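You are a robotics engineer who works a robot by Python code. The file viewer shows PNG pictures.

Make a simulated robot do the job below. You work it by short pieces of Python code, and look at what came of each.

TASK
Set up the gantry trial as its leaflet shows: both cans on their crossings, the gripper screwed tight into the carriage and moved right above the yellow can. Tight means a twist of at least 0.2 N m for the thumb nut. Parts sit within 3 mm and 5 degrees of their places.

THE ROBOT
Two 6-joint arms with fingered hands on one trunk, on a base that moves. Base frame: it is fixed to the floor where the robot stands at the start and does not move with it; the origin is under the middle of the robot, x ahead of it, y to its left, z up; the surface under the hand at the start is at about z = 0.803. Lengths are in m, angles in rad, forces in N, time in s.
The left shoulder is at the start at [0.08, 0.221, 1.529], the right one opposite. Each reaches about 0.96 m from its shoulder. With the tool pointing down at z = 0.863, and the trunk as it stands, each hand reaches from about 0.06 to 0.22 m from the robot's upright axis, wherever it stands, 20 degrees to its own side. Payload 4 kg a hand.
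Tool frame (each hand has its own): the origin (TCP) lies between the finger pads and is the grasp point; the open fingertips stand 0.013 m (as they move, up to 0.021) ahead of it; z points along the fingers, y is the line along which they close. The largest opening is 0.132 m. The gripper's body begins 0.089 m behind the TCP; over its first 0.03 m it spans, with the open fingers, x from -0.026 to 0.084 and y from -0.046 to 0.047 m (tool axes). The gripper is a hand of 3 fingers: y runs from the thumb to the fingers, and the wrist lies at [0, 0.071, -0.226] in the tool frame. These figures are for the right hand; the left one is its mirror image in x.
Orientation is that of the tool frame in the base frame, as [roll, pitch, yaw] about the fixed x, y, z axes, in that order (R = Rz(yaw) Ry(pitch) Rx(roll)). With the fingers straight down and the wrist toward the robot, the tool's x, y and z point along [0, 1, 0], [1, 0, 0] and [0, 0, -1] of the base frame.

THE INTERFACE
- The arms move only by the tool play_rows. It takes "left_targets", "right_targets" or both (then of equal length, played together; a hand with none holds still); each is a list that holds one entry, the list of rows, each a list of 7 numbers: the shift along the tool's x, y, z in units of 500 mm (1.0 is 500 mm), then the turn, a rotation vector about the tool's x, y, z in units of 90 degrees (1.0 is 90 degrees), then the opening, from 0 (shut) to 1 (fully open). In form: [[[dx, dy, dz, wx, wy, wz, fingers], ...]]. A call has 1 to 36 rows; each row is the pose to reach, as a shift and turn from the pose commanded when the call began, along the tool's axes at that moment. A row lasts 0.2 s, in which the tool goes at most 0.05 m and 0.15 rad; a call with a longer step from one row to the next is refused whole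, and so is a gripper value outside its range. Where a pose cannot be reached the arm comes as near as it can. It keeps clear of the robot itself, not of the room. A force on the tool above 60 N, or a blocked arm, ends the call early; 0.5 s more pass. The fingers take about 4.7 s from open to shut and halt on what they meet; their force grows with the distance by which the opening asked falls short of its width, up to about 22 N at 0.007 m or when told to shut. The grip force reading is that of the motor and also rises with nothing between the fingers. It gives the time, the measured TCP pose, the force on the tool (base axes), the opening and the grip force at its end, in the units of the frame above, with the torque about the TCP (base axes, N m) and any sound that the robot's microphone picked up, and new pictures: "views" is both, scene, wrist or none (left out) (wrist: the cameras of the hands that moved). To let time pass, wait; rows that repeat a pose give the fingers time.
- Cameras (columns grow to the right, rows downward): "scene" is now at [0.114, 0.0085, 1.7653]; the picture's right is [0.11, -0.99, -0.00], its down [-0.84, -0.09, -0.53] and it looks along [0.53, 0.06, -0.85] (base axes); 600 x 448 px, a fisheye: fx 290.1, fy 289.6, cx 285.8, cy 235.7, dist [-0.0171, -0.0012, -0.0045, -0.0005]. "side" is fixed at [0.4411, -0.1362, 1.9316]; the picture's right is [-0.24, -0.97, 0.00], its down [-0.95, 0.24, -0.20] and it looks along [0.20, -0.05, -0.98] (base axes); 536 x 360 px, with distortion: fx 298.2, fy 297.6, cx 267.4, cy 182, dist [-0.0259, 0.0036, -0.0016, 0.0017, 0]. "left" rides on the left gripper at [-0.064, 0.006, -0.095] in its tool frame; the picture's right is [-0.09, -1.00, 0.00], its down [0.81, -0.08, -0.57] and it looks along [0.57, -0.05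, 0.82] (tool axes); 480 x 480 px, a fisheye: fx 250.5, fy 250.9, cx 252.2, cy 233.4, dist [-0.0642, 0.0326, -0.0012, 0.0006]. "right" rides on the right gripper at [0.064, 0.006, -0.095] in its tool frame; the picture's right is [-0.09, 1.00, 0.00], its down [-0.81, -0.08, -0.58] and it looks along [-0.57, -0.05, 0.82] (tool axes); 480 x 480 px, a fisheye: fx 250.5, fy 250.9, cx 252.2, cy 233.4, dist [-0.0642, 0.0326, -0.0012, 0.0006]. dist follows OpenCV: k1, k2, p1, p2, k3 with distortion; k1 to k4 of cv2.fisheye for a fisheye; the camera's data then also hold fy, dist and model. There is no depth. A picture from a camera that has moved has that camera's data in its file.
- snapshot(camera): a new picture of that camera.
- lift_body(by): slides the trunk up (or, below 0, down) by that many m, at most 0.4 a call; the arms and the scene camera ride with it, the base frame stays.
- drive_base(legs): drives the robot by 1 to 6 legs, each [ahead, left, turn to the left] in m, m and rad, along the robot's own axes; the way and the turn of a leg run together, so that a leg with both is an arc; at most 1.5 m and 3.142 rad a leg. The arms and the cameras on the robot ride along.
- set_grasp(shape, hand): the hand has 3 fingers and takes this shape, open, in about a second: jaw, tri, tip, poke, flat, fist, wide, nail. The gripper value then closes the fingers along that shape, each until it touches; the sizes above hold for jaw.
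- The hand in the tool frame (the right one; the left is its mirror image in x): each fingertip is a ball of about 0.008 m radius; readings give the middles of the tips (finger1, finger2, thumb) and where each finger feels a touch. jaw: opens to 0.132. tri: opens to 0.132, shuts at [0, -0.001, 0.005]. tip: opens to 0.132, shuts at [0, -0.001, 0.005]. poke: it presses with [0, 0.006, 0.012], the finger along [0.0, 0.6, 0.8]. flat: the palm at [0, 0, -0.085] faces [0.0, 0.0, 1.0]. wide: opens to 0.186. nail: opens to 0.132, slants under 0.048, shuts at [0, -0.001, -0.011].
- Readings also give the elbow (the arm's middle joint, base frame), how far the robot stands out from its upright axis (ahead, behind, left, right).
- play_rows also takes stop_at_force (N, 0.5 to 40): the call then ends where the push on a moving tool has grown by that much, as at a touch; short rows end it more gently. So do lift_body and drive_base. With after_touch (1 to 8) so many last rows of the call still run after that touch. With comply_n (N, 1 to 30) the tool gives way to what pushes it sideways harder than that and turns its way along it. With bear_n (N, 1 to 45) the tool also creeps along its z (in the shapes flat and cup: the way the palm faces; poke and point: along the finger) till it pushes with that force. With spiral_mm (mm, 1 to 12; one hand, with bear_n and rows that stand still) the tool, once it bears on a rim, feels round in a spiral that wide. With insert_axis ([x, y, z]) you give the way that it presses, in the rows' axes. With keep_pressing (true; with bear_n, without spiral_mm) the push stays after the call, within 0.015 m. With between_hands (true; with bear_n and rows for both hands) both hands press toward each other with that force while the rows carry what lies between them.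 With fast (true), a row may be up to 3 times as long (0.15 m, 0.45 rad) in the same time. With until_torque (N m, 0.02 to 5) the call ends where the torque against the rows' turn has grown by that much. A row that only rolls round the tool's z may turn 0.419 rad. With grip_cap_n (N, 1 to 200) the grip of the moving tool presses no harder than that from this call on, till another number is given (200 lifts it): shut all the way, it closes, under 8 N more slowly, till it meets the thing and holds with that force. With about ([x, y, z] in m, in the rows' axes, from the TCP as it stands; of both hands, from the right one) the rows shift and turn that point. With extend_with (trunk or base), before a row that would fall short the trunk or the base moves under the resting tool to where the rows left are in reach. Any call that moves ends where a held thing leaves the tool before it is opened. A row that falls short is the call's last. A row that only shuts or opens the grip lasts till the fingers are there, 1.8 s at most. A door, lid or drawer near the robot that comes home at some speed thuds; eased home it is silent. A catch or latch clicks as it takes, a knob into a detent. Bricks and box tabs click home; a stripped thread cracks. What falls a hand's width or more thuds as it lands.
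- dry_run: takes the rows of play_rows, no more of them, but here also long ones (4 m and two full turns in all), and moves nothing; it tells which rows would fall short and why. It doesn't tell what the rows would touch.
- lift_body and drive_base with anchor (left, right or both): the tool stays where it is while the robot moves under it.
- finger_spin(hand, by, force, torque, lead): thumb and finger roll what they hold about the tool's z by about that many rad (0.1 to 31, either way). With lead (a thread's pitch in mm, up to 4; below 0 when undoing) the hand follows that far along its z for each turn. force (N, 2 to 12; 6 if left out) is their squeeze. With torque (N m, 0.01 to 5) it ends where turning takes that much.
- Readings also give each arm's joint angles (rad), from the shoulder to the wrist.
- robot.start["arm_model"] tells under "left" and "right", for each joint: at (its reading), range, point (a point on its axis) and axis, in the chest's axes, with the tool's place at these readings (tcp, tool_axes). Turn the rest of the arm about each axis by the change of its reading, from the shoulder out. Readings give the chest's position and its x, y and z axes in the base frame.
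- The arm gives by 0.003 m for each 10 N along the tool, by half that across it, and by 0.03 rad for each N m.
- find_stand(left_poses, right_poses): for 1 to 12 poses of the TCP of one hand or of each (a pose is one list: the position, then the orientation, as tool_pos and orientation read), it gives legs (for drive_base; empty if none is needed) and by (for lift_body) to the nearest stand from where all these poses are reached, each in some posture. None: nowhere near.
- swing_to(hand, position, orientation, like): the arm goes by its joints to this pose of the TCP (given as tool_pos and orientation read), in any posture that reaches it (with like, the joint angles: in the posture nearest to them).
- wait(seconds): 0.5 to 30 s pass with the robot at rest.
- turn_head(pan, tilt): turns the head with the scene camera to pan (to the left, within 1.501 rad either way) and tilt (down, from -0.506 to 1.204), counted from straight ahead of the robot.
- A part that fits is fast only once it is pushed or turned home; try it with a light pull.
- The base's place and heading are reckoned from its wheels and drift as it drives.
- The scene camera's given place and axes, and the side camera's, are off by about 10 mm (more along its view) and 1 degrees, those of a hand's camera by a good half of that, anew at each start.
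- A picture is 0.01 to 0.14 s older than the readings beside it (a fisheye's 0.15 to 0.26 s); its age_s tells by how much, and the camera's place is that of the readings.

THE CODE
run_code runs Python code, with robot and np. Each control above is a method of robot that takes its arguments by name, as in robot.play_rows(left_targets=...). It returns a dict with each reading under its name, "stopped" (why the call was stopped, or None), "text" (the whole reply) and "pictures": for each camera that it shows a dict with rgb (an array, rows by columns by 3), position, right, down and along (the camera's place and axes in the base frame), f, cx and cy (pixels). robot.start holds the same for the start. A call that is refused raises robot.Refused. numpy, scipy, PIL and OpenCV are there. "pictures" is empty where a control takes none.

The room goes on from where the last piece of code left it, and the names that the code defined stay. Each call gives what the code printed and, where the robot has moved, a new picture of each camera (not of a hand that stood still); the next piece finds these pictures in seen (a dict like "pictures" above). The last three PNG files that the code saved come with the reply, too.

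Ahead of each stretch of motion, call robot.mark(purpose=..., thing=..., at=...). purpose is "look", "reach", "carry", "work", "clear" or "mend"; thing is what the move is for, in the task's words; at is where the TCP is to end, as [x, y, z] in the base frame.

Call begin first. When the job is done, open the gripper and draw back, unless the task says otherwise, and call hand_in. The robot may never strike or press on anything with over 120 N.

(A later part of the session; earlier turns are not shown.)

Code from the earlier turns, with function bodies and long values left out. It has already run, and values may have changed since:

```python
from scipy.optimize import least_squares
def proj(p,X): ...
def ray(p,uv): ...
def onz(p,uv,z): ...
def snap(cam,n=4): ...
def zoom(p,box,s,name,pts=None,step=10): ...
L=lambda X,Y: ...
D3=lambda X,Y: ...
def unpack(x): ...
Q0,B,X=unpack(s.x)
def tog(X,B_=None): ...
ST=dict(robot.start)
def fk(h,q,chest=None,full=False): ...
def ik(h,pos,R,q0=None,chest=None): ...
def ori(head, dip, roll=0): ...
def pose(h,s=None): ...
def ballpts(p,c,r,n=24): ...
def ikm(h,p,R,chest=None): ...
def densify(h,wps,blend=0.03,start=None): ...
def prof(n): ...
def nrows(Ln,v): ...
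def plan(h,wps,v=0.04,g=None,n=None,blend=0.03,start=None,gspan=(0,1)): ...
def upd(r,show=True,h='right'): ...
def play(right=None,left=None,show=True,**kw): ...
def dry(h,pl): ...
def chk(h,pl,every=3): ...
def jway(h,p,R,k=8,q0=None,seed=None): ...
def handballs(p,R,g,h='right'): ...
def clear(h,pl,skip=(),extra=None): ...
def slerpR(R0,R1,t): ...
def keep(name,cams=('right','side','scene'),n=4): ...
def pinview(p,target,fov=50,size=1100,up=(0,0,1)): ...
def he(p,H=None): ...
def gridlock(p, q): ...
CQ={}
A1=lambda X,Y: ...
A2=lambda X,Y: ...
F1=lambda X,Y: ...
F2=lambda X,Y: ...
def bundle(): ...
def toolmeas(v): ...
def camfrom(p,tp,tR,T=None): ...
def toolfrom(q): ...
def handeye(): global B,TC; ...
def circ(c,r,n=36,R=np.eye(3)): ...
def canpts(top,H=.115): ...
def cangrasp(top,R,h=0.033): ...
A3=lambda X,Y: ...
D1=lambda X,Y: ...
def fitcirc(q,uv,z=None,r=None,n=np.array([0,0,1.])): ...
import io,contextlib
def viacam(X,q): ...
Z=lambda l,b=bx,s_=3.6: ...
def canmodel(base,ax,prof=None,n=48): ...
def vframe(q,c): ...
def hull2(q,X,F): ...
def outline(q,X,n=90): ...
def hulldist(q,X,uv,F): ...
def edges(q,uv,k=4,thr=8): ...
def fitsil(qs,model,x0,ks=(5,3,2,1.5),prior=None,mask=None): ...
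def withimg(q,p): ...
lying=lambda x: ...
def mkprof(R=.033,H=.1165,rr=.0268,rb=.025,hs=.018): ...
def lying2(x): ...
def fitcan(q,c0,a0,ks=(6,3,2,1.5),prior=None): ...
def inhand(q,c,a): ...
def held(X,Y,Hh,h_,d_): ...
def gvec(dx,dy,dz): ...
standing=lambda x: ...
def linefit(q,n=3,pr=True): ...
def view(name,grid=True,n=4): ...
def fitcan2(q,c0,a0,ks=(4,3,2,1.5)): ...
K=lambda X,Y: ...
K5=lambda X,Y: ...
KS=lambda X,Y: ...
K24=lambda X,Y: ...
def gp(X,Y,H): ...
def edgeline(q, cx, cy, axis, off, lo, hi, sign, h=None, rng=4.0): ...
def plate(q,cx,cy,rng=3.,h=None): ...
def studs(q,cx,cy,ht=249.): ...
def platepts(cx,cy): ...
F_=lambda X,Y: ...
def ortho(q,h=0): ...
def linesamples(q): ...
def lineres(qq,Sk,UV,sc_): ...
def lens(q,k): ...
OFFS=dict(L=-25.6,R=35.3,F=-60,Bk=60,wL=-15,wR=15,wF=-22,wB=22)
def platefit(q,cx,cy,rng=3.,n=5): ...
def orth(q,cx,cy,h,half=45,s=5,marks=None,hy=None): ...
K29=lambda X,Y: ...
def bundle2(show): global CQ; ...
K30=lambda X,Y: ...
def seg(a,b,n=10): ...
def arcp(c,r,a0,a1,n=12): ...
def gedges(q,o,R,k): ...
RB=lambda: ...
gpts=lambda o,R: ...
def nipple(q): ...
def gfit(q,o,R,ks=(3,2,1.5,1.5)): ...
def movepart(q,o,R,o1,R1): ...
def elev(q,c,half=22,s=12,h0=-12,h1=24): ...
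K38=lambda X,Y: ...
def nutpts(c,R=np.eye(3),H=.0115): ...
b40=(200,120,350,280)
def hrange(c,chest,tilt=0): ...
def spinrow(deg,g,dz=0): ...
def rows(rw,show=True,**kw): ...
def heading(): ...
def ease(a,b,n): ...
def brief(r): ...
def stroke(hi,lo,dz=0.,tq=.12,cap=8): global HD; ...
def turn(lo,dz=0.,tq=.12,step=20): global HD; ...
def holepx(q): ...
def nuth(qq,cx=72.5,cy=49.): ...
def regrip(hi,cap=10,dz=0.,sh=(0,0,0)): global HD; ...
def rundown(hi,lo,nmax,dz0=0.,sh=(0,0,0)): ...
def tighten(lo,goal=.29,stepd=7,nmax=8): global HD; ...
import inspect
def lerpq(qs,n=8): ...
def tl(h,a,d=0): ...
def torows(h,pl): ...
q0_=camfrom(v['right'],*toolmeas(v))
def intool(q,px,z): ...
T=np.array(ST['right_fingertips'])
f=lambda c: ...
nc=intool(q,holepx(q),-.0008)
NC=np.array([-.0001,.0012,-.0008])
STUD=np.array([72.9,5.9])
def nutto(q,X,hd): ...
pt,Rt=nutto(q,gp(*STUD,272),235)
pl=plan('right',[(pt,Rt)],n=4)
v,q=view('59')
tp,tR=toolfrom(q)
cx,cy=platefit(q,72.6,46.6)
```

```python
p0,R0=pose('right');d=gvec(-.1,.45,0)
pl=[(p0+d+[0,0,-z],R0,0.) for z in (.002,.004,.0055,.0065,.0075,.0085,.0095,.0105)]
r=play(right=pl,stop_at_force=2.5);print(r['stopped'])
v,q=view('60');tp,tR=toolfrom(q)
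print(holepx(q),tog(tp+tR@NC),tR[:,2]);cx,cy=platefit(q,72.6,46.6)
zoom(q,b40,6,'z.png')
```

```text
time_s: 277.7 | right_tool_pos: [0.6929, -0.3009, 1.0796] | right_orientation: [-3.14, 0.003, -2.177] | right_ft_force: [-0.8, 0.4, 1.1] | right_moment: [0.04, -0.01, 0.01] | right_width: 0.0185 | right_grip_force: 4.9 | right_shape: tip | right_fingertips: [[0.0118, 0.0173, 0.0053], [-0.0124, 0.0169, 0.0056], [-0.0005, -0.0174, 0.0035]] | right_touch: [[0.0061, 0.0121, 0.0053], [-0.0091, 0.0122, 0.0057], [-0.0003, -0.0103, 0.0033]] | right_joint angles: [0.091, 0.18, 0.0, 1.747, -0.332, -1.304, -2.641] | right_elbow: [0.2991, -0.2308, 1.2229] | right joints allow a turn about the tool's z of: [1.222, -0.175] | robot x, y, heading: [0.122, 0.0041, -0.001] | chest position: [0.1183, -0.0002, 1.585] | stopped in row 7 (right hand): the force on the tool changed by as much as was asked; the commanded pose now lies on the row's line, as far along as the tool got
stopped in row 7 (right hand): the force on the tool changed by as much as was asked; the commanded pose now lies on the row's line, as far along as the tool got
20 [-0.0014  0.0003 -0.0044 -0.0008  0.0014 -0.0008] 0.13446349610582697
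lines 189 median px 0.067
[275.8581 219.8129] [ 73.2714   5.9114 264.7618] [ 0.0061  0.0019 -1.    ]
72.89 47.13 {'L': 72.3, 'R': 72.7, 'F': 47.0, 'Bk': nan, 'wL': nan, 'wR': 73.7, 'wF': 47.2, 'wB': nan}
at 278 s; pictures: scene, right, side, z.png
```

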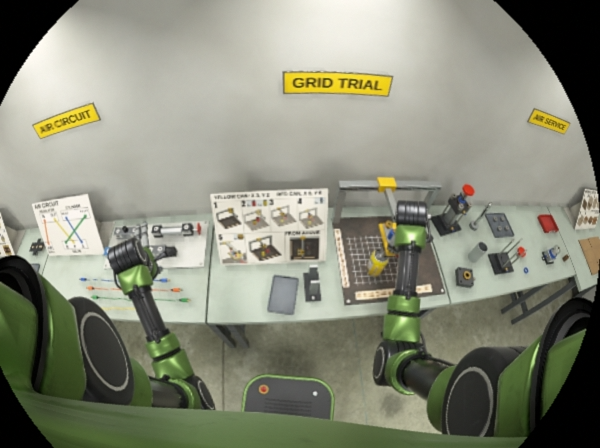

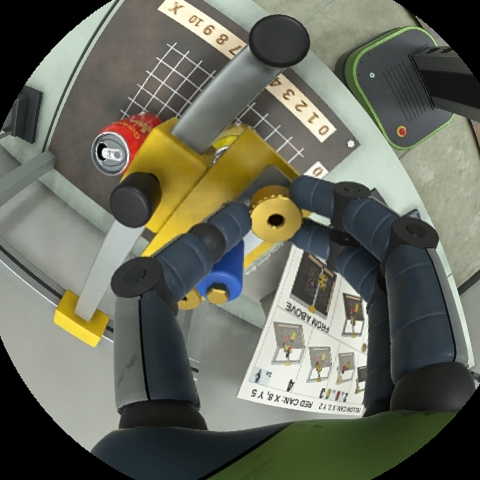

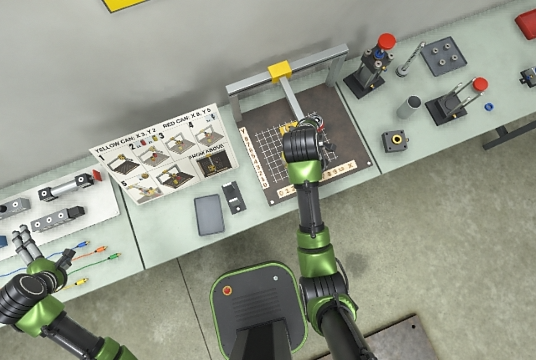

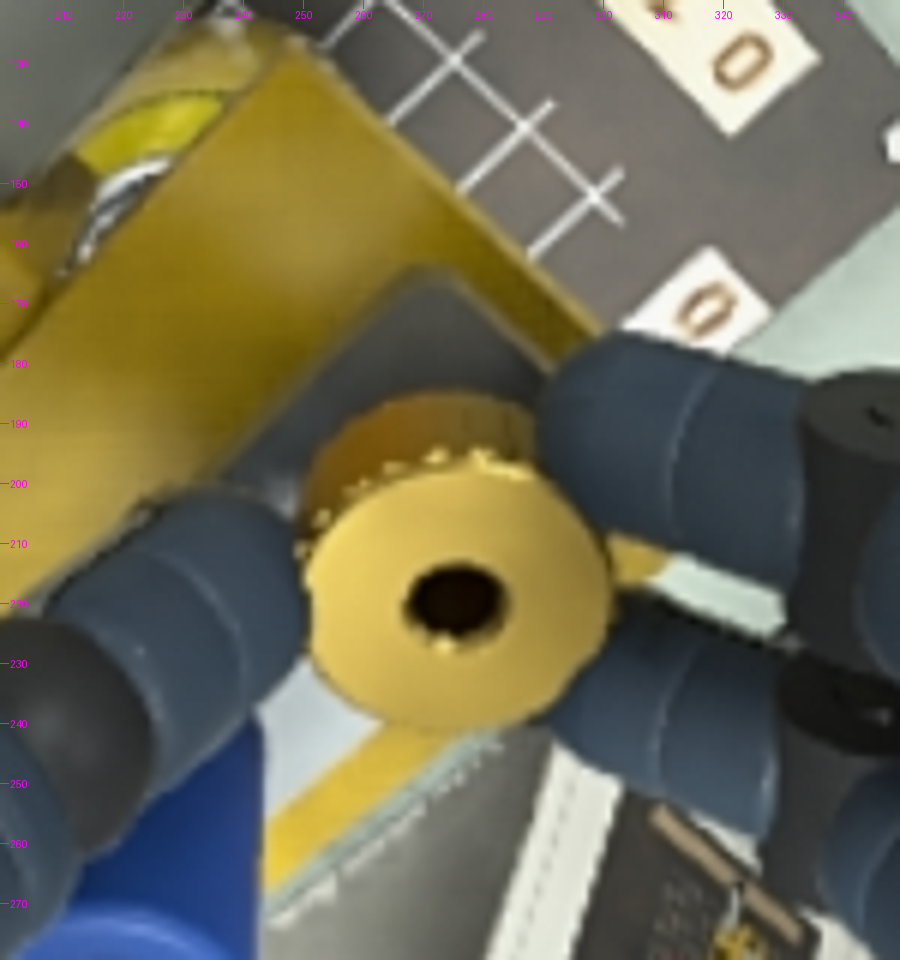

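```python
def heading(): R=pose('right')[1];return np.degrees(np.arctan2(R[1,0],R[0,0]))%360
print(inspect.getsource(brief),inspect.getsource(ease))
HD=235.;AB=np.array([-.0003,.0016,0])
for a in (70,73,76): print(a,robot.dry_run(right_targets=[[spinrow(a*t,0.) for t in (.25,.5,.75,1)]])['text'][:120])
robot.mark(purpose='work',thing='second thumb nut',at=[float(x) for x in pose('right')[0]-[0,0,.004]])
r=turn(165,dz=.4)
v,q=view('61');tp,tR=toolfrom(q)
print(holepx(q),tog(tp+tR@NC),tR[:,2],r['right_fingertips'],r['right_touch'],r['right_joint angles']);cx,cy=platefit(q,72.6,46.6)
zoom(q,b40,6,'z.png')
```

```text
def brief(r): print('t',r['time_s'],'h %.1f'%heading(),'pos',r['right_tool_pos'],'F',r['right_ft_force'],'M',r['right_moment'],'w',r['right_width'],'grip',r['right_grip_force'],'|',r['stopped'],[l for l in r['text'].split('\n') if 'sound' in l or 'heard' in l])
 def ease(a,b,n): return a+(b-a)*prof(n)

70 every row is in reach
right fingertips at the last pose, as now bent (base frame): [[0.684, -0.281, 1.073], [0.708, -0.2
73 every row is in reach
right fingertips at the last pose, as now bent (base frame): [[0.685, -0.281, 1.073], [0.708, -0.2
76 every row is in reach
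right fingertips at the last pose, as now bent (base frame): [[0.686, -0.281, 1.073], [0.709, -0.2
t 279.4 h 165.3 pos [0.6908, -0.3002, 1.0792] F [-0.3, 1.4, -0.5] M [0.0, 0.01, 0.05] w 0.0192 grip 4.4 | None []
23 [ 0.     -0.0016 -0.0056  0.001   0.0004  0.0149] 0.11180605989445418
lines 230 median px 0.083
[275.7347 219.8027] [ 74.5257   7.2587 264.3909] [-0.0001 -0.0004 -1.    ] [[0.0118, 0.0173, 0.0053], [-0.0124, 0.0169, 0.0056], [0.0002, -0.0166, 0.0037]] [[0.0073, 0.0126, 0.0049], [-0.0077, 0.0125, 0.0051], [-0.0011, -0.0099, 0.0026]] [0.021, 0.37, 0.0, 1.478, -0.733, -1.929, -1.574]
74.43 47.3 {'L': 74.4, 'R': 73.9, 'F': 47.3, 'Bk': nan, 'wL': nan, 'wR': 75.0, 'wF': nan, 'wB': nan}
at 279 s; pictures: scene, right, side, z.png
```

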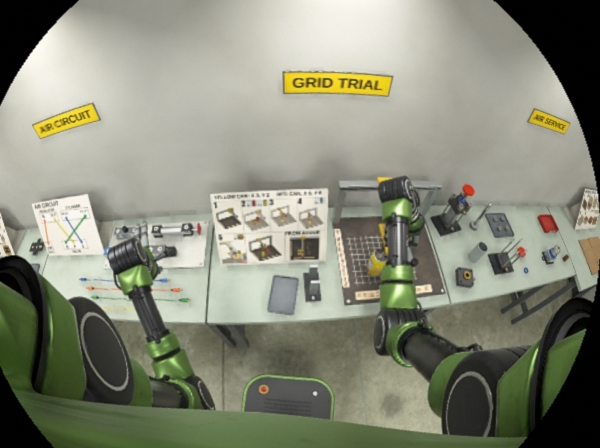

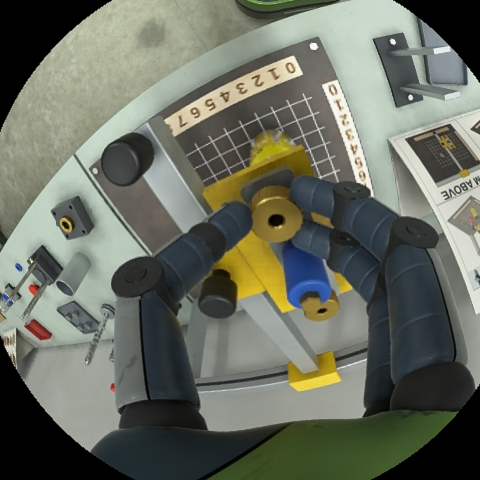

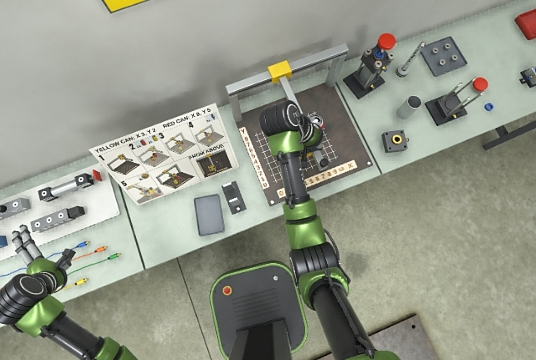

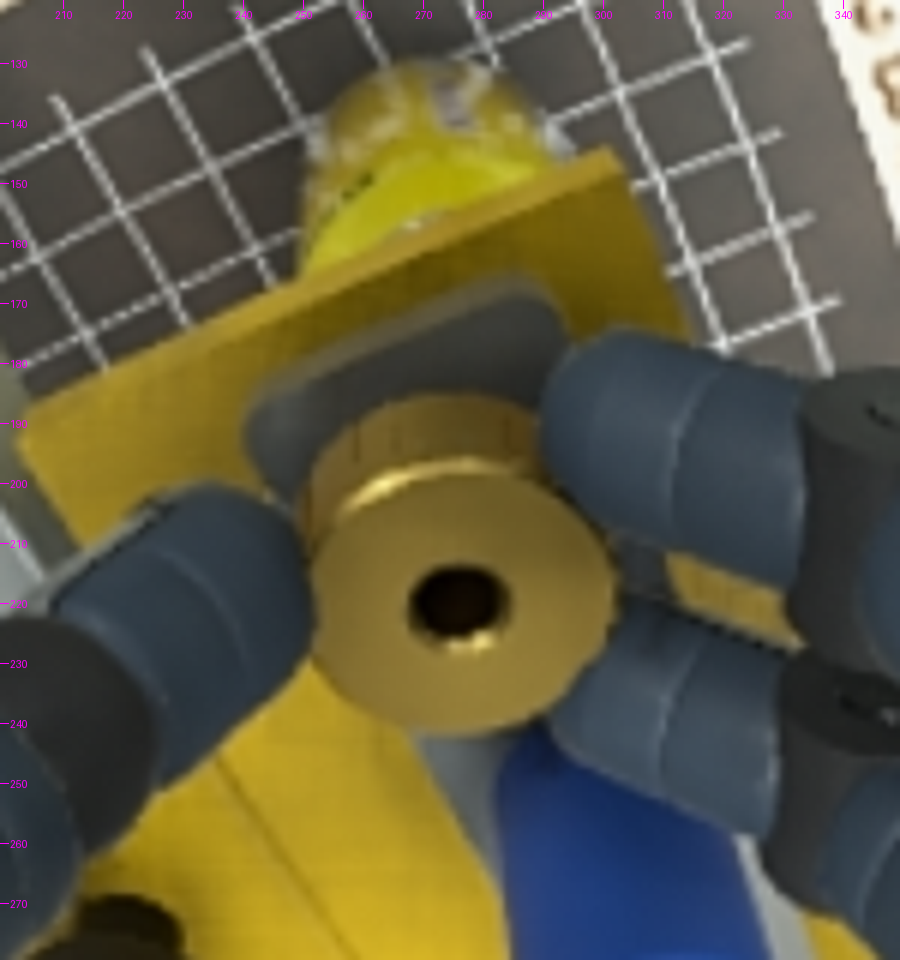

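```python
r=rundown(235,165,2)
v,q=view('62');tp,tR=toolfrom(q)
print(holepx(q),tog(tp+tR@NC),tR[:,2],r['right_fingertips'],r['right_touch']);cx,cy=platefit(q,73.6,47)
zoom(q,b40,6,'z.png')
```

```text
0 [277.3 220.8] t 284.1 h 164.9 pos [0.6908, -0.3002, 1.0784] F [-3.8, -0.6, -0.2] M [0.05, -0.02, 0.01] w 0.0183 grip 9.6 | None []
1 [276.9 219.6] t 288.8 h 165.2 pos [0.6911, -0.301, 1.0778] F [-0.8, -1.1, 0.3] M [0.01, 0.0, 0.04] w 0.0185 grip 6.7 | None []
23 [ 0.0002 -0.0006 -0.0049  0.0021  0.0048  0.0051] 0.10761591215217524
lines 235 median px 0.079
[275.9351 219.6104] [ 74.5845   7.3395 263.2671] [-0.0012 -0.0028 -1.    ] [[0.012, 0.0163, 0.0046], [-0.0117, 0.0163, 0.0053], [-0.0002, -0.0164, 0.0034]] [[0.0081, 0.0114, 0.0047], [-0.0076, 0.0118, 0.0049], [0.0012, -0.0099, 0.0035]]
74.04 46.99 {'L': 73.7, 'R': 73.7, 'F': 47.0, 'Bk': nan, 'wL': nan, 'wR': 74.7, 'wF': nan, 'wB': nan}
at 289 s; pictures: scene, side, z.png
```

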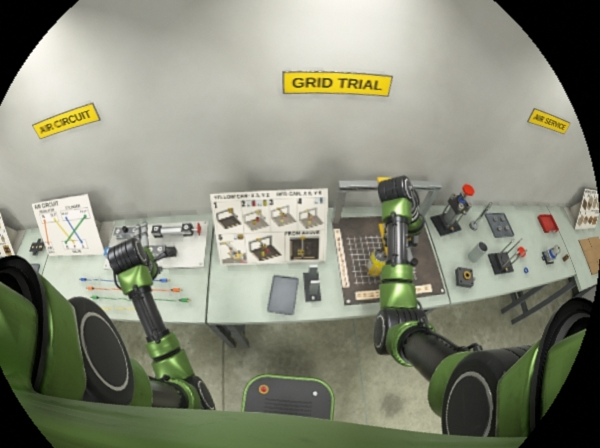

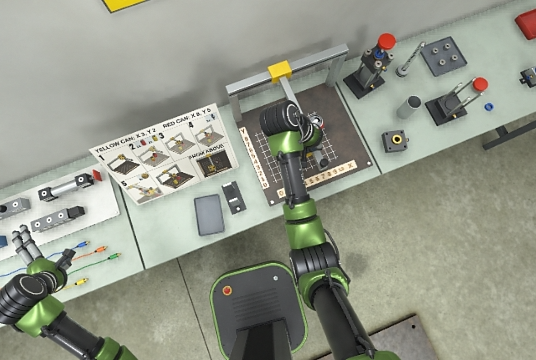

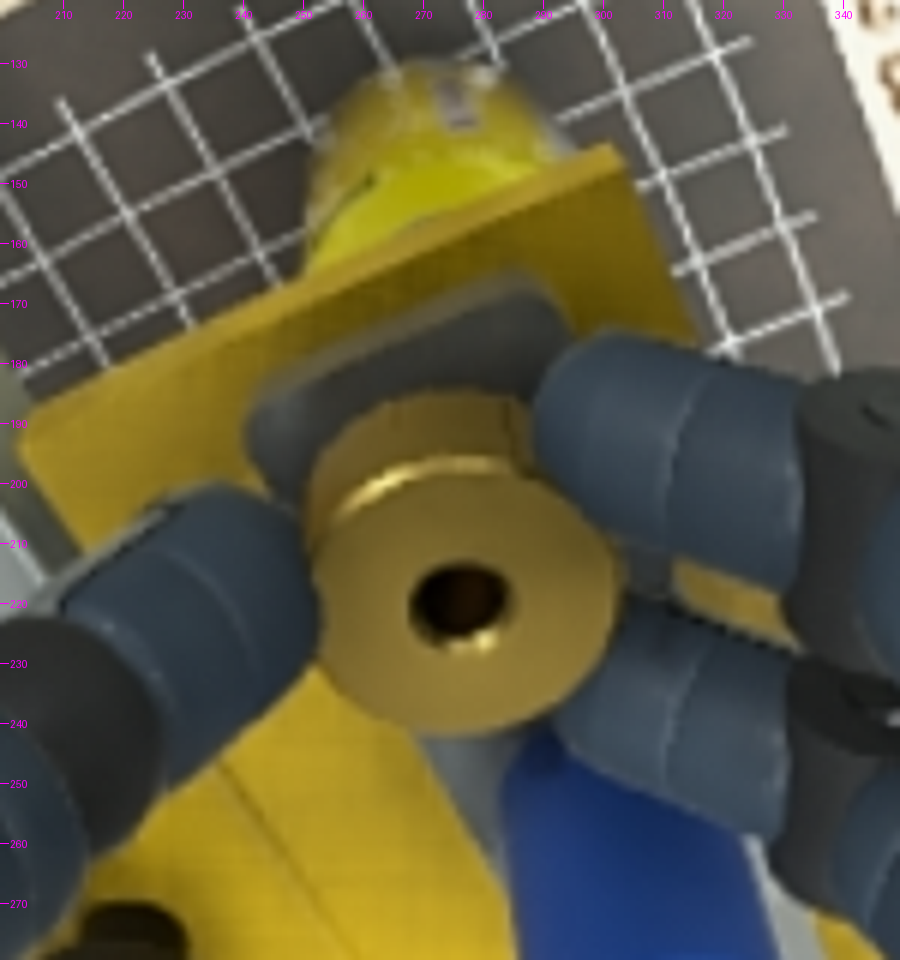

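```python
r=rundown(235,165,5)
v,q=view('63');tp,tR=toolfrom(q)
print(holepx(q),tog(tp+tR@NC),tR[:,2],r['right_fingertips'],r['right_touch']);cx,cy=platefit(q,73.6,47)
def nuthN(q):
    with contextlib.redirect_stdout(io.StringIO()): cx,cy=platefit(q,74,47.3)
    hp=holepx(q)[None];a0=tog(onz(q,hp,B[2]+.262)[0]);sl=(tog(onz(q,hp,B[2]+.263)[0])-a0)[:2];d=np.array([cx,cy-40.6])-a0[:2]
    return np.round([cx,cy,262+d@sl/(sl@sl),tog(toolfrom(q)[0])[2]],2)
for k in ('61','62','63'): print(k,nuthN(CQ[k,'right']))
zoom(q,b40,6,'z.png')
```

```text
0 [275.8 221.2] t 293.4 h 165.2 pos [0.6917, -0.3009, 1.0775] F [-1.7, 2.1, -0.3] M [0.04, 0.02, 0.01] w 0.0188 grip 9.7 | None []
1 [275.9 220.2] t 298.5 h 165.4 pos [0.6915, -0.2997, 1.0769] F [-0.6, 0.8, -0.5] M [0.0, -0.02, 0.0] w 0.0188 grip 7.0 | None []
2 [275.3 217.8] t 303.1 h 165.2 pos [0.6924, -0.3013, 1.0769] F [2.6, -2.0, -0.2] M [-0.03, -0.01, 0.01] w 0.0185 grip 10.3 | None []
3 [276.8 220.6] t 308.1 h 165.3 pos [0.6917, -0.3001, 1.077] F [-3.0, -0.6, -0.6] M [-0.04, 0.06, 0.05] w 0.0173 grip 8.9 | None []
4 [276.2 221. ] t 313.0 h 165.4 pos [0.6914, -0.3006, 1.0761] F [-0.7, 0.1, -1.2] M [0.02, -0.01, 0.04] w 0.0165 grip 10.5 | None []
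23 [-0.0007 -0.0009 -0.005  -0.0005  0.0027  0.0142] 0.10784439640645602
lines 231 median px 0.086
[274.7484 220.9161] [ 73.4477   7.0771 261.4986] [-0.0007 -0.0026 -1.    ] [[0.0127, 0.0155, 0.0046], [-0.0124, 0.0162, 0.0044], [-0.0003, -0.0173, 0.0044]] [[0.0078, 0.0107, 0.0049], [-0.0082, 0.011, 0.0048], [-0.0002, -0.0099, 0.0033]]
73.58 46.55 {'L': 73.2, 'R': 73.2, 'F': 46.5, 'Bk': nan, 'wL': nan, 'wR': 74.4, 'wF': nan, 'wB': nan}
61 [ 74.43  47.3  265.19 263.59]
62 [ 74.04  46.99 264.72 262.47]
63 [ 73.58  46.55 263.85 260.7 ]
at 313 s; pictures: scene, side, z.png
```

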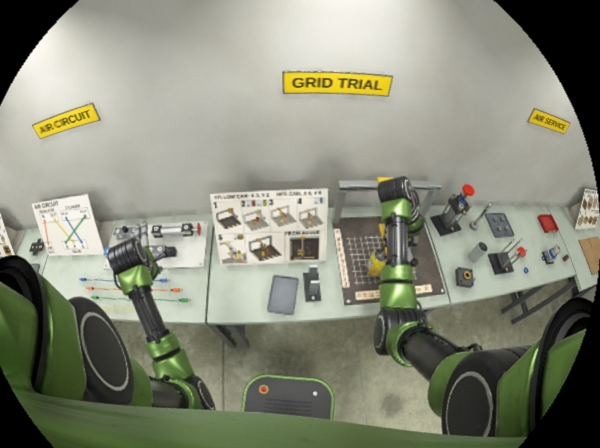

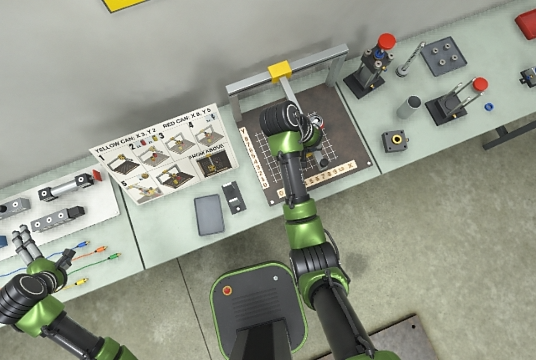

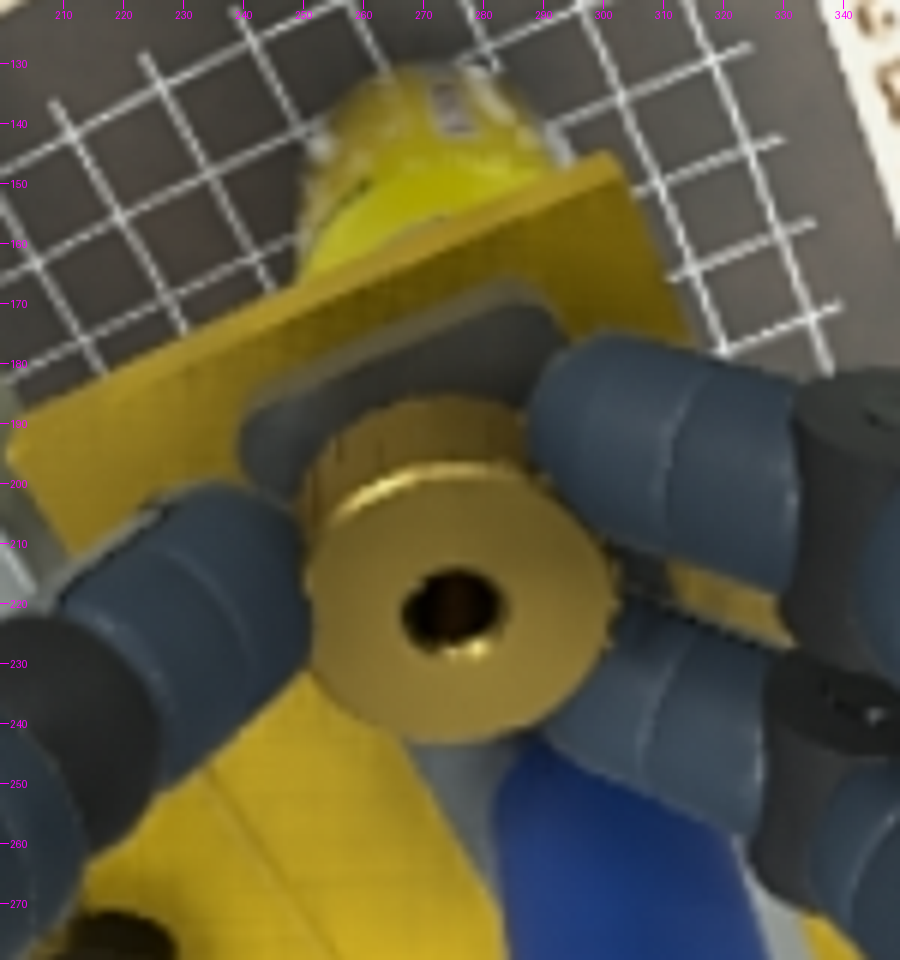

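```python
def rundown(hi,lo,nmax,dz0=0.,sh=(0,0,0),dzs=0.):
    for i in range(nmax):
        with contextlib.redirect_stdout(io.StringIO()): r=regrip(hi,dz=dz0,sh=sh)
        dz0=0;sh=(0,0,0);hp=holepx(snap('right',1))
        if r['stopped'] or r['right_grip_force']<4 or abs(hp[0]-275.5)>4.5 or abs(hp[1]-220.5)>4.5: print('check',r['stopped'],r['right_grip_force'],hp,r.get('right_touch'));return r
        print(i,hp.round(1),end=' ');r=turn(lo,dzs)
        if r['stopped'] or r['right_moment'][2]>.11: return r
    return r
r=rundown(235,165,7,dz0=-.8)
v,q=view('64');print(holepx(q),r['right_fingertips'],nuthN(q))
```

```text
0 [275.9 219. ] t 317.8 h 165.2 pos [0.6913, -0.3009, 1.0781] F [-1.8, 2.2, 0.4] M [0.01, 0.04, 0.03] w 0.0182 grip 8.3 | None []
1 [276.3 216.8] t 322.6 h 165.1 pos [0.6925, -0.3012, 1.0785] F [1.8, -0.4, 0.0] M [-0.03, 0.0, 0.01] w 0.0178 grip 9.9 | None []
2 [275.6 219.4] t 327.5 h 165.4 pos [0.6909, -0.2997, 1.0761] F [-3.0, 0.7, 0.1] M [0.0, -0.01, 0.04] w 0.0177 grip 10.0 | None []
3 [275.7 217.2] t 332.6 h 165.2 pos [0.6914, -0.3009, 1.0765] F [0.2, -1.7, 0.3] M [0.01, 0.0, 0.03] w 0.0204 grip 6.6 | None []
4 [276.4 216.8] t 336.9 h 165.3 pos [0.6922, -0.3007, 1.0763] F [0.2, -0.6, -0.6] M [-0.01, 0.0, 0.02] w 0.0199 grip 7.0 | None []
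5 [275.2 216.7] t 341.5 h 165.3 pos [0.6925, -0.3013, 1.0778] F [-1.5, -0.8, 0.2] M [0.03, 0.01, 0.03] w 0.0182 grip 9.7 | None []
6 [277.  216.3] t 346.3 h 165.4 pos [0.6925, -0.3009, 1.0781] F [-1.6, 1.1, -0.5] M [0.06, -0.03, -0.01] w 0.0191 grip 6.7 | None []
2 [-0.0104 -0.0611 -0.0005  0.1771 -0.0438 -0.0379] 2.5638867350392243
lines 73 median px 0.185
[275.1438 216.3219] [[0.0119, 0.0154, 0.0053], [-0.0127, 0.0176, 0.0054], [0.0, -0.0167, 0.0029]] [   nan    nan    nan 255.72]
at 346 s; pictures: scene, side
```

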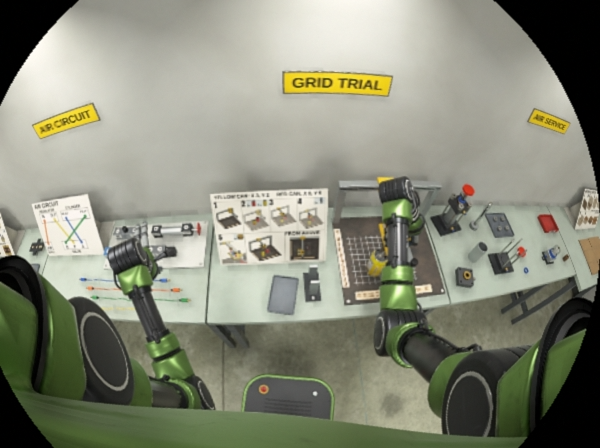

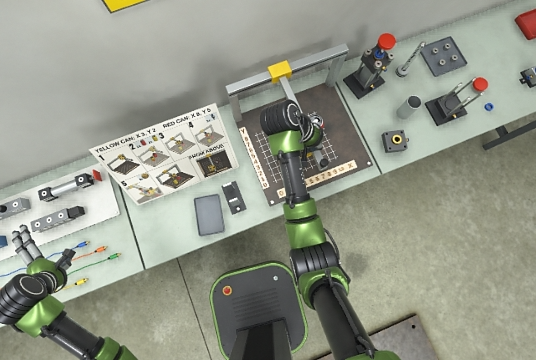

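```python
def view2(name,prev,n=4):
    v=keep(name,n=n);q=withimg(CQ[prev,'right'],v['right']);q,c=gridlock(q,q);q=linefit(q);CQ[name,'right']=q;return v,q
v,q=view2('64','63');print(holepx(q),nuthN(q));zoom(q,b40,6,'z.png')
```

```text
20 [ 0.0002 -0.0024  0.0025  0.0041 -0.0024  0.0239] 0.09920354351028048
lines 214 median px 0.077
[275.1438 216.3219] [ 73.92  46.85 262.56 263.12]
at 346 s; pictures: z.png
```

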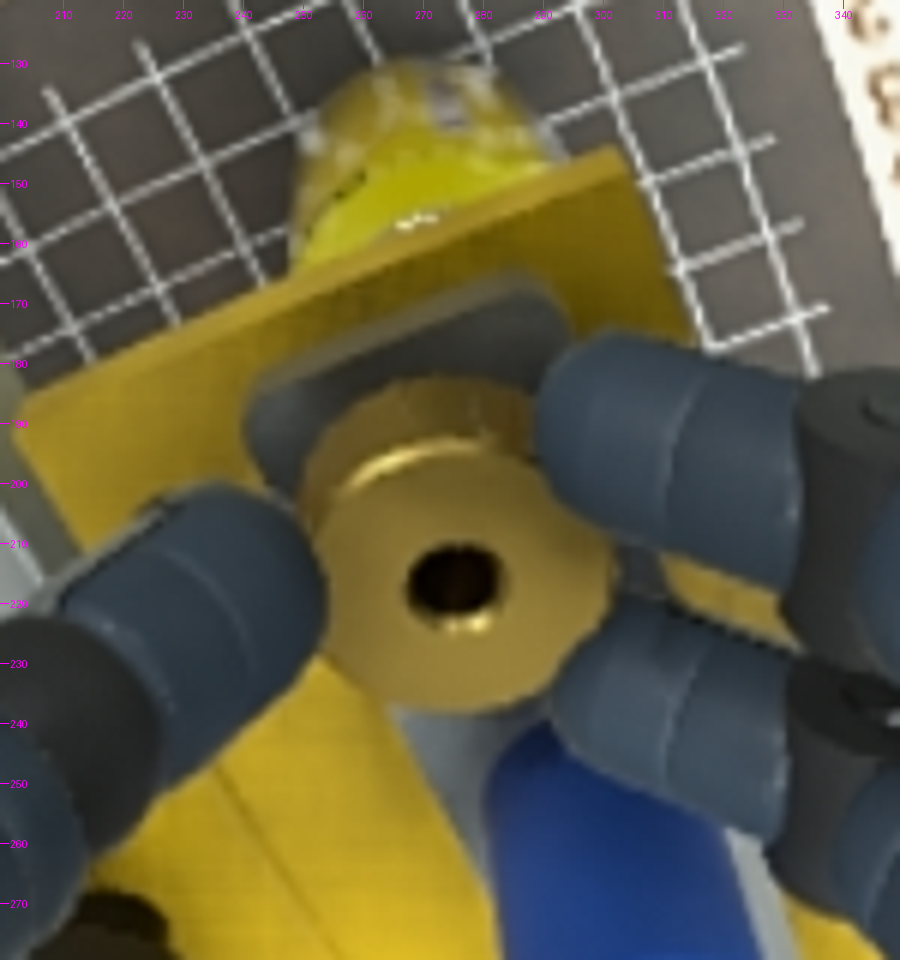

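```python
r=rundown(235,165,9,dz0=2.3,dzs=.12)
v,q=view2('65','64') if abs(HD-165)<2 else view('65');print(HD,holepx(q),r['right_fingertips'],nuthN(q));zoom(q,b40,6,'z.png')
```

```text
0 [276.5 220.3] t 351.3 h 165.1 pos [0.6914, -0.3005, 1.0759] F [-0.5, -0.5, 0.6] M [0.01, 0.01, 0.04] w 0.0188 grip 10.3 | None []
1 [276.2 219.9] t 356.1 h 165.2 pos [0.6923, -0.2998, 1.0748] F [-1.3, -0.7, 0.5] M [0.05, -0.01, 0.03] w 0.0181 grip 10.2 | None []
2 [277.9 218.3] t 360.7 h 165.1 pos [0.6925, -0.301, 1.0739] F [0.5, -1.9, 0.3] M [0.03, 0.0, -0.01] w 0.0178 grip 9.4 | None []
3 [275.8 219.8] t 365.4 h 165.3 pos [0.6925, -0.2998, 1.0748] F [-1.3, -1.6, -0.2] M [0.04, 0.01, 0.03] w 0.0178 grip 9.9 | None []
4 [276.4 220.2] t 370.1 h 165.2 pos [0.6923, -0.3003, 1.0757] F [-3.1, 0.1, -0.4] M [0.04, -0.01, 0.03] w 0.0184 grip 10.3 | None []
5 [278.8 218.6] t 375.6 h 165.4 pos [0.6912, -0.3024, 1.0753] F [-1.8, -1.1, 0.1] M [0.02, 0.0, 0.03] w 0.0183 grip 7.3 | None []
6 [276.5 217.8] t 380.5 h 168.7 pos [0.6929, -0.3014, 1.0753] F [-0.7, -1.3, -0.1] M [0.0, 0.01, 0.11] w 0.0194 grip 10.0 | stopped in row 6 (right hand): the torque grew by the amount asked; the commanded pose is now the measured one []
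22 [-0.0007  0.0002 -0.0047  0.0023  0.0017 -0.0211] 0.18114281135322513
lines 218 median px 0.08
168.67877488651436 [276.3742 218.6387] [[0.0125, 0.0163, 0.004], [-0.0122, 0.0157, 0.0048], [0.0001, -0.0175, 0.0034]] [ 73.47  46.41 261.22 259.22]
at 380 s; pictures: scene, right, side, z.png
```

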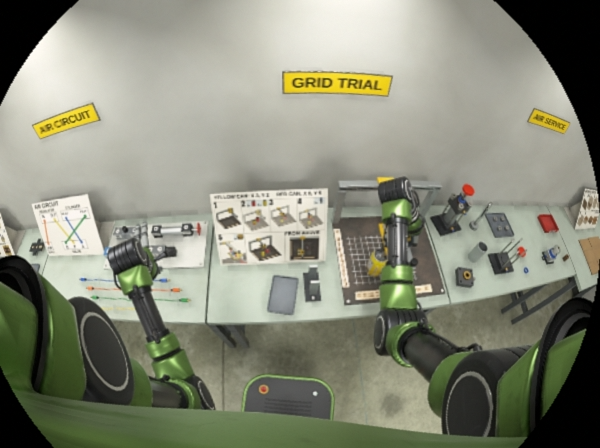

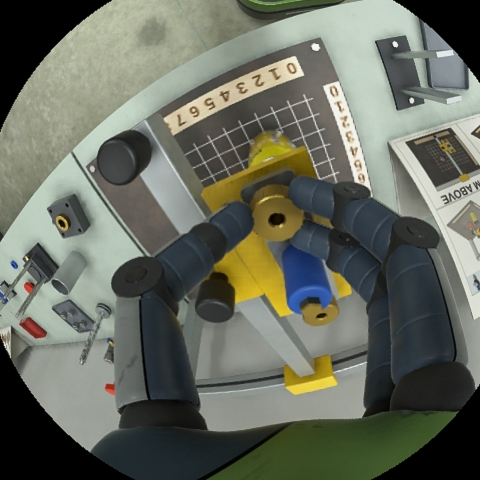

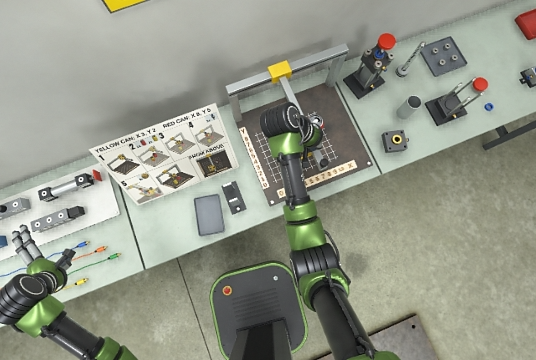

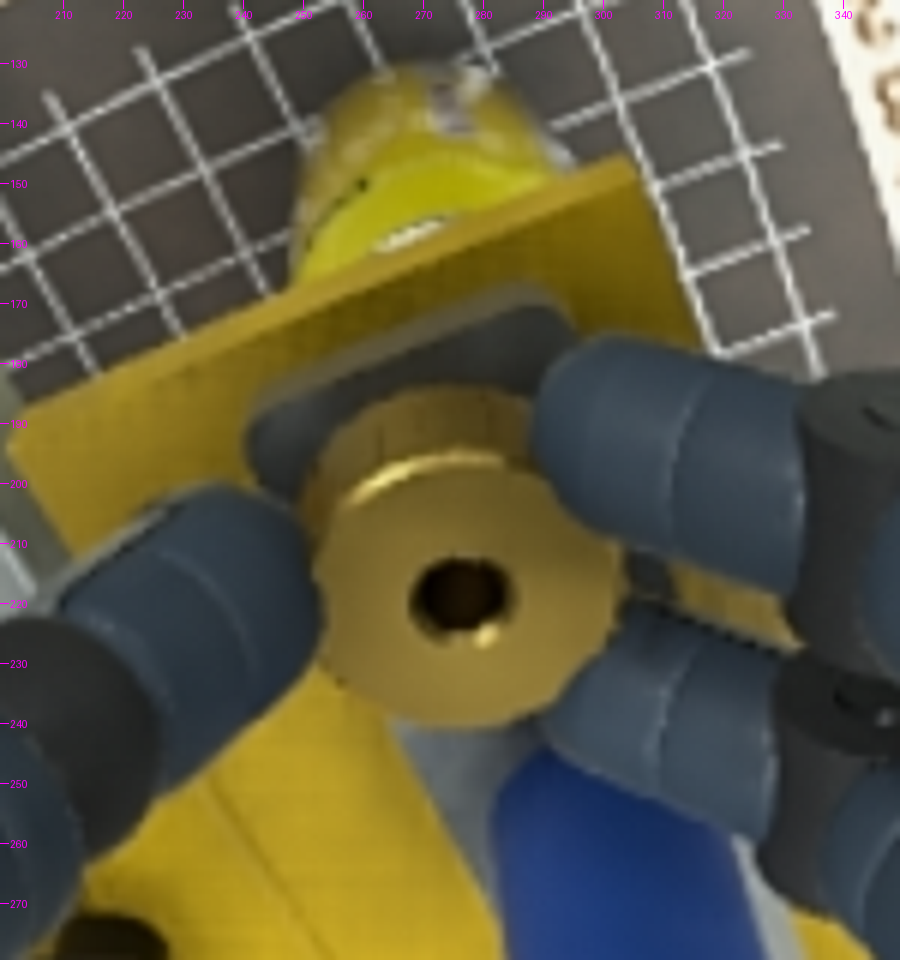

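```python
r=regrip(234,cap=200,dz=.3);hp=holepx(snap('right',1));print(hp,r['right_fingertips'],r['right_touch'])
if r['right_grip_force']>12 and abs(hp[0]-275.5)<4.5 and abs(hp[1]-220.5)<4.5:
    ms=tighten(166,goal=.28,nmax=10);print(ms)
```

```text
t 382.9 h 233.7 pos [0.695, -0.3008, 1.0736] F [3.2, 0.4, -0.6] M [0.03, 0.03, 0.06] w 0.0179 grip 22.6 | None []
[279.0488 219.9512] [[0.012, 0.0176, 0.0046], [-0.0122, 0.0157, 0.0048], [0.0, -0.0156, 0.0026]] [[0.0089, 0.0114, 0.0048], [-0.0068, 0.0132, 0.0043], [0.0009, -0.0088, 0.0032]]
t 383.9 h 227.1 pos [0.6951, -0.3014, 1.0734] F [2.5, -1.4, -0.2] M [0.02, 0.01, 0.17] w 0.0176 grip 21.5 | None []
   [[0.0118, 0.0157, 0.0057], [-0.0125, 0.0171, 0.0052], [0.0, -0.0156, 0.0026]] [279.2 220.3]
t 384.7 h 220.3 pos [0.6935, -0.3026, 1.0735] F [0.1, -0.9, 0.0] M [0.01, 0.0, 0.1] w 0.0175 grip 21.8 | None []
   [[0.0112, 0.0155, 0.0044], [-0.0125, 0.0171, 0.0052], [0.0, -0.0156, 0.0026]] [278.5 222.4]
t 385.6 h 213.3 pos [0.693, -0.303, 1.0725] F [-3.0, -3.0, -0.4] M [0.01, 0.01, 0.19] w 0.0176 grip 22.2 | None []
   [[0.0119, 0.0138, 0.0038], [-0.0129, 0.0166, 0.0052], [0.0, -0.0156, 0.0026]] [278.6 223.6]
t 386.4 h 206.0 pos [0.6918, -0.3012, 1.073] F [-2.7, -2.8, -0.6] M [-0.03, -0.02, 0.24] w 0.0176 grip 21.6 | None []
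   [[0.0119, 0.0138, 0.0038], [-0.0129, 0.0166, 0.0052], [0.0, -0.0156, 0.0026]] [278.6 224.1]
t 387.4 h 199.2 pos [0.6917, -0.3011, 1.073] F [-3.9, -2.8, 0.1] M [0.03, -0.02, 0.25] w 0.0177 grip 22.3 | None []
   [[0.0119, 0.0138, 0.0038], [-0.0129, 0.0166, 0.0052], [0.0, -0.0156, 0.0026]] [279.1 225. ]
t 388.2 h 192.6 pos [0.6916, -0.3009, 1.073] F [-2.5, -1.9, 0.4] M [0.01, 0.02, 0.3] w 0.0177 grip 22.4 | None []
   [[0.0116, 0.0134, 0.0043], [-0.0129, 0.0166, 0.0052], [0.0, -0.0156, 0.0026]] [278.8 225. ]
t 389.0 h 185.4 pos [0.691, -0.3016, 1.0734] F [-3.5, -1.3, -0.2] M [-0.01, 0.0, 0.12] w 0.0183 grip 22.4 | None []
   [[0.0123, 0.0106, 0.0036], [-0.0121, 0.0181, 0.0037], [0.0, -0.0156, 0.0026]] [278.4 227.6]
t 390.0 h 178.2 pos [0.6907, -0.3012, 1.0737] F [-3.0, -0.1, 0.2] M [0.03, -0.04, 0.24] w 0.0183 grip 22.2 | None []
   [[0.0117, 0.0095, 0.0021], [-0.0122, 0.0184, 0.0047], [0.0, -0.0156, 0.0026]] [277.8 230. ]
t 390.9 h 171.4 pos [0.6904, -0.3008, 1.0739] F [-3.8, 1.1, 0.3] M [0.01, 0.0, 0.29] w 0.0177 grip 21.8 | None []
   [[0.0117, 0.0094, 0.0029], [-0.0114, 0.0203, 0.0049], [0.0003, -0.0138, 0.0023]] [278.2 230.3]
t 391.6 h 166.6 pos [0.691, -0.3002, 1.0732] F [-4.6, 3.4, -0.2] M [0.03, 0.0, 0.2] w 0.0172 grip 21.9 | None []
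   [[0.0123, 0.0071, 0.0036], [-0.0114, 0.0203, 0.0049], [0.0003, -0.0138, 0.0023]] [278.5 231.3]
[0.17, 0.1, 0.19, 0.24, 0.25, 0.3, 0.12, 0.24, 0.29, 0.2]
at 392 s; pictures: scene, side
```

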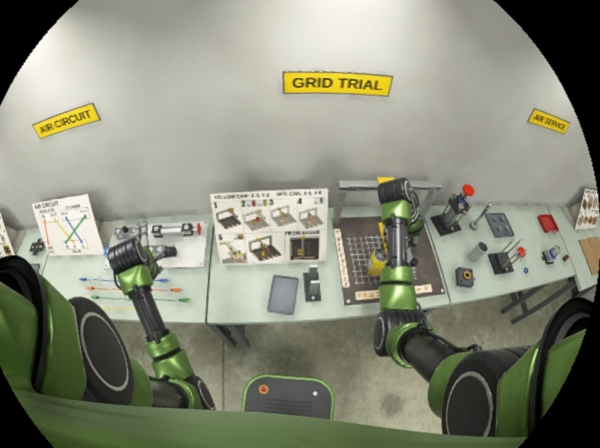

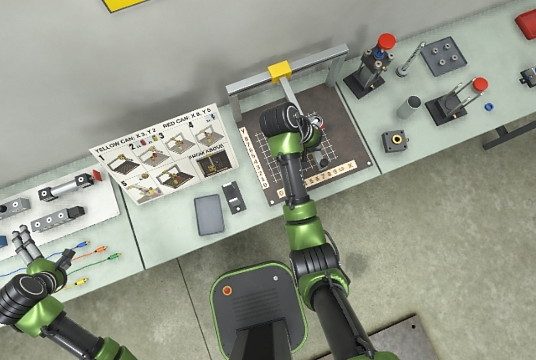

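```python
v,q=view2('66','65',n=6);print(holepx(q),nuthN(q));cx,cy=platefit(q,74.5,49)
zoom(q,(150,100,400,350),4,'z.png',proj(q,platepts(cx,cy)))
print(OFFS)
print(ST['text'])
```

```text
22 [-0.0014  0.0006 -0.0008  0.0012  0.0043  0.0049] 0.11189636808868803
lines 241 median px 0.085
[278.5106 231.305 ] [ 73.03  49.93 261.94 258.01]
73.03 49.93 {'L': 72.7, 'R': 72.9, 'F': 49.9, 'Bk': nan, 'wL': 72.8, 'wR': 73.8, 'wF': nan, 'wB': nan}
{'L': -25.6, 'R': 35.3, 'F': -60, 'Bk': 60, 'wL': -15, 'wR': 15, 'wF': -22, 'wB': 22}
time_s: 391.6
left_tool_pos: [0.5863, 0.45, 1.1255]
left_orientation: [2.186, 0.002, 2.058]
left_ft_force: [0.5, 0.3, 0.2]
left_moment: [0.02, 0.02, 0.03]
left_width: 0.1319
left_grip_force: 0.0
left_shape: jaw
left_fingertips: [[-0.0123, 0.0739, 0.0055], [0.0114, 0.0737, 0.0048], [0.0002, -0.0747, 0.0042]]
left_joint angles: [0.557, -0.155, 0.0, 2.152, 0.021, -1.737, -0.063]
left_elbow: [0.1799, 0.2097, 1.209]
right_tool_pos: [0.691, -0.3002, 1.0732]
right_orientation: [3.14, -0.003, 2.908]
right_ft_force: [-4.6, 3.4, -0.2]
right_moment: [0.03, 0.0, 0.2]
right_width: 0.0172
right_grip_force: 21.9
right_shape: tip
right_fingertips: [[0.0123, 0.0071, 0.0036], [-0.0114, 0.0203, 0.0049], [0.0003, -0.0138, 0.0023]]
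right_touch: [[0.0065, 0.0068, 0.0036], [-0.011, 0.0149, 0.0055], [-0.0029, -0.0085, 0.0032]]
right_joint angles: [0.021, 0.365, 0.0, 1.47, -0.726, -1.908, -1.583]
right_elbow: [0.3613, -0.2236, 1.2473]
right joints allow a turn about the tool's z of: [0.175, -1.396]
trunk travel left (down, up): [-0.837, 0.003]
robot x, y, heading: [0.122, 0.0041, -0.001]
stands out: [0.642, 0.29, 0.495, 0.36]
chest position: [0.1189, 0.0017, 1.5828]
chest axes: [[1.0, -0.0008, -0.0017], [0.0008, 1.0, -0.0006], [0.0017, 0.0006, 1.0]]
head pan, tilt: [0.108, 1.004]
at 392 s; pictures: z.png
```

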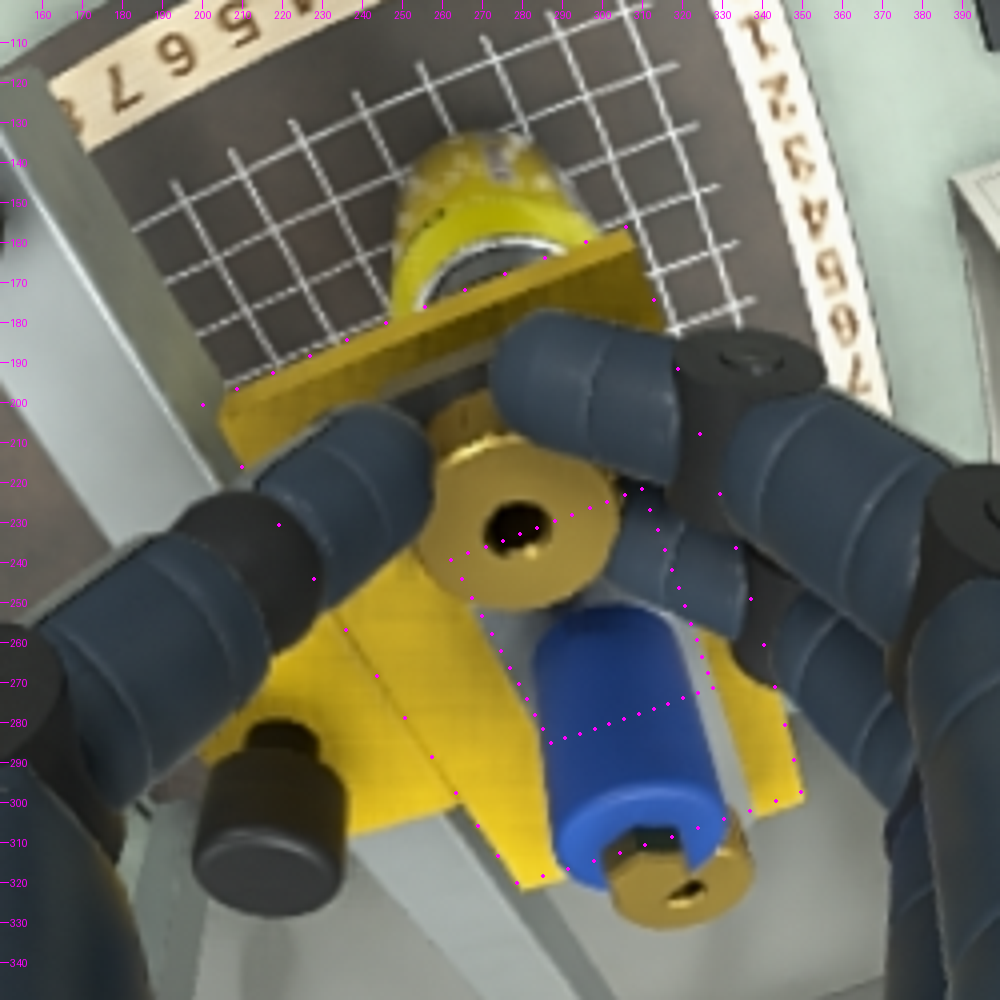

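```python
p0,R0=pose('right');d=gvec(2.8,-.2,0)
robot.mark(purpose='work',thing='carriage with the gripper',at=[float(x) for x in p0+d])
r=play(right=[(p0+d*t,R0,0.) for t in (.3,.7,1)])
v,q=view2('67','66',n=6);print(holepx(q),nuthN(q));cx,cy=platefit(q,75,50)
zoom(q,(150,100,400,350),4,'z.png',proj(q,platepts(cx,cy)))
```

```text
time_s: 392.4 | right_tool_pos: [0.6909, -0.302, 1.0732] | right_orientation: [3.14, -0.003, 2.906] | right_ft_force: [-3.8, 4.4, 0.1] | right_moment: [0.06, 0.01, 0.18] | right_width: 0.0172 | right_grip_force: 22.1 | right_shape: tip | right_fingertips: [[0.0123, 0.0071, 0.0036], [-0.0114, 0.0203, 0.0049], [0.0003, -0.0138, 0.0023]] | right_touch: [[0.0049, 0.0069, 0.0032], [-0.0106, 0.0164, 0.0054], [-0.0028, -0.0089, 0.0026]] | right_joint angles: [0.024, 0.365, 0.0, 1.468, -0.726, -1.906, -1.583] | right_elbow: [0.3643, -0.2215, 1.2489] | right joints allow a turn about the tool's z of: [0.175, -1.396] | robot x, y, heading: [0.122, 0.0041, -0.001] | chest position: [0.119, 0.0018, 1.5828]
26 [ 0.0013  0.0011  0.0002  0.0005  0.0008 -0.0224] 0.11684396118596764
lines 249 median px 0.096
[279.0148 231.8296] [ 73.62  46.01 268.73 258.04]
73.45 51.1 {'L': 73.0, 'R': 73.3, 'F': 51.1, 'Bk': nan, 'wL': 73.2, 'wR': 74.3, 'wF': nan, 'wB': nan}
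at 392 s; pictures: scene, side, z.png
```

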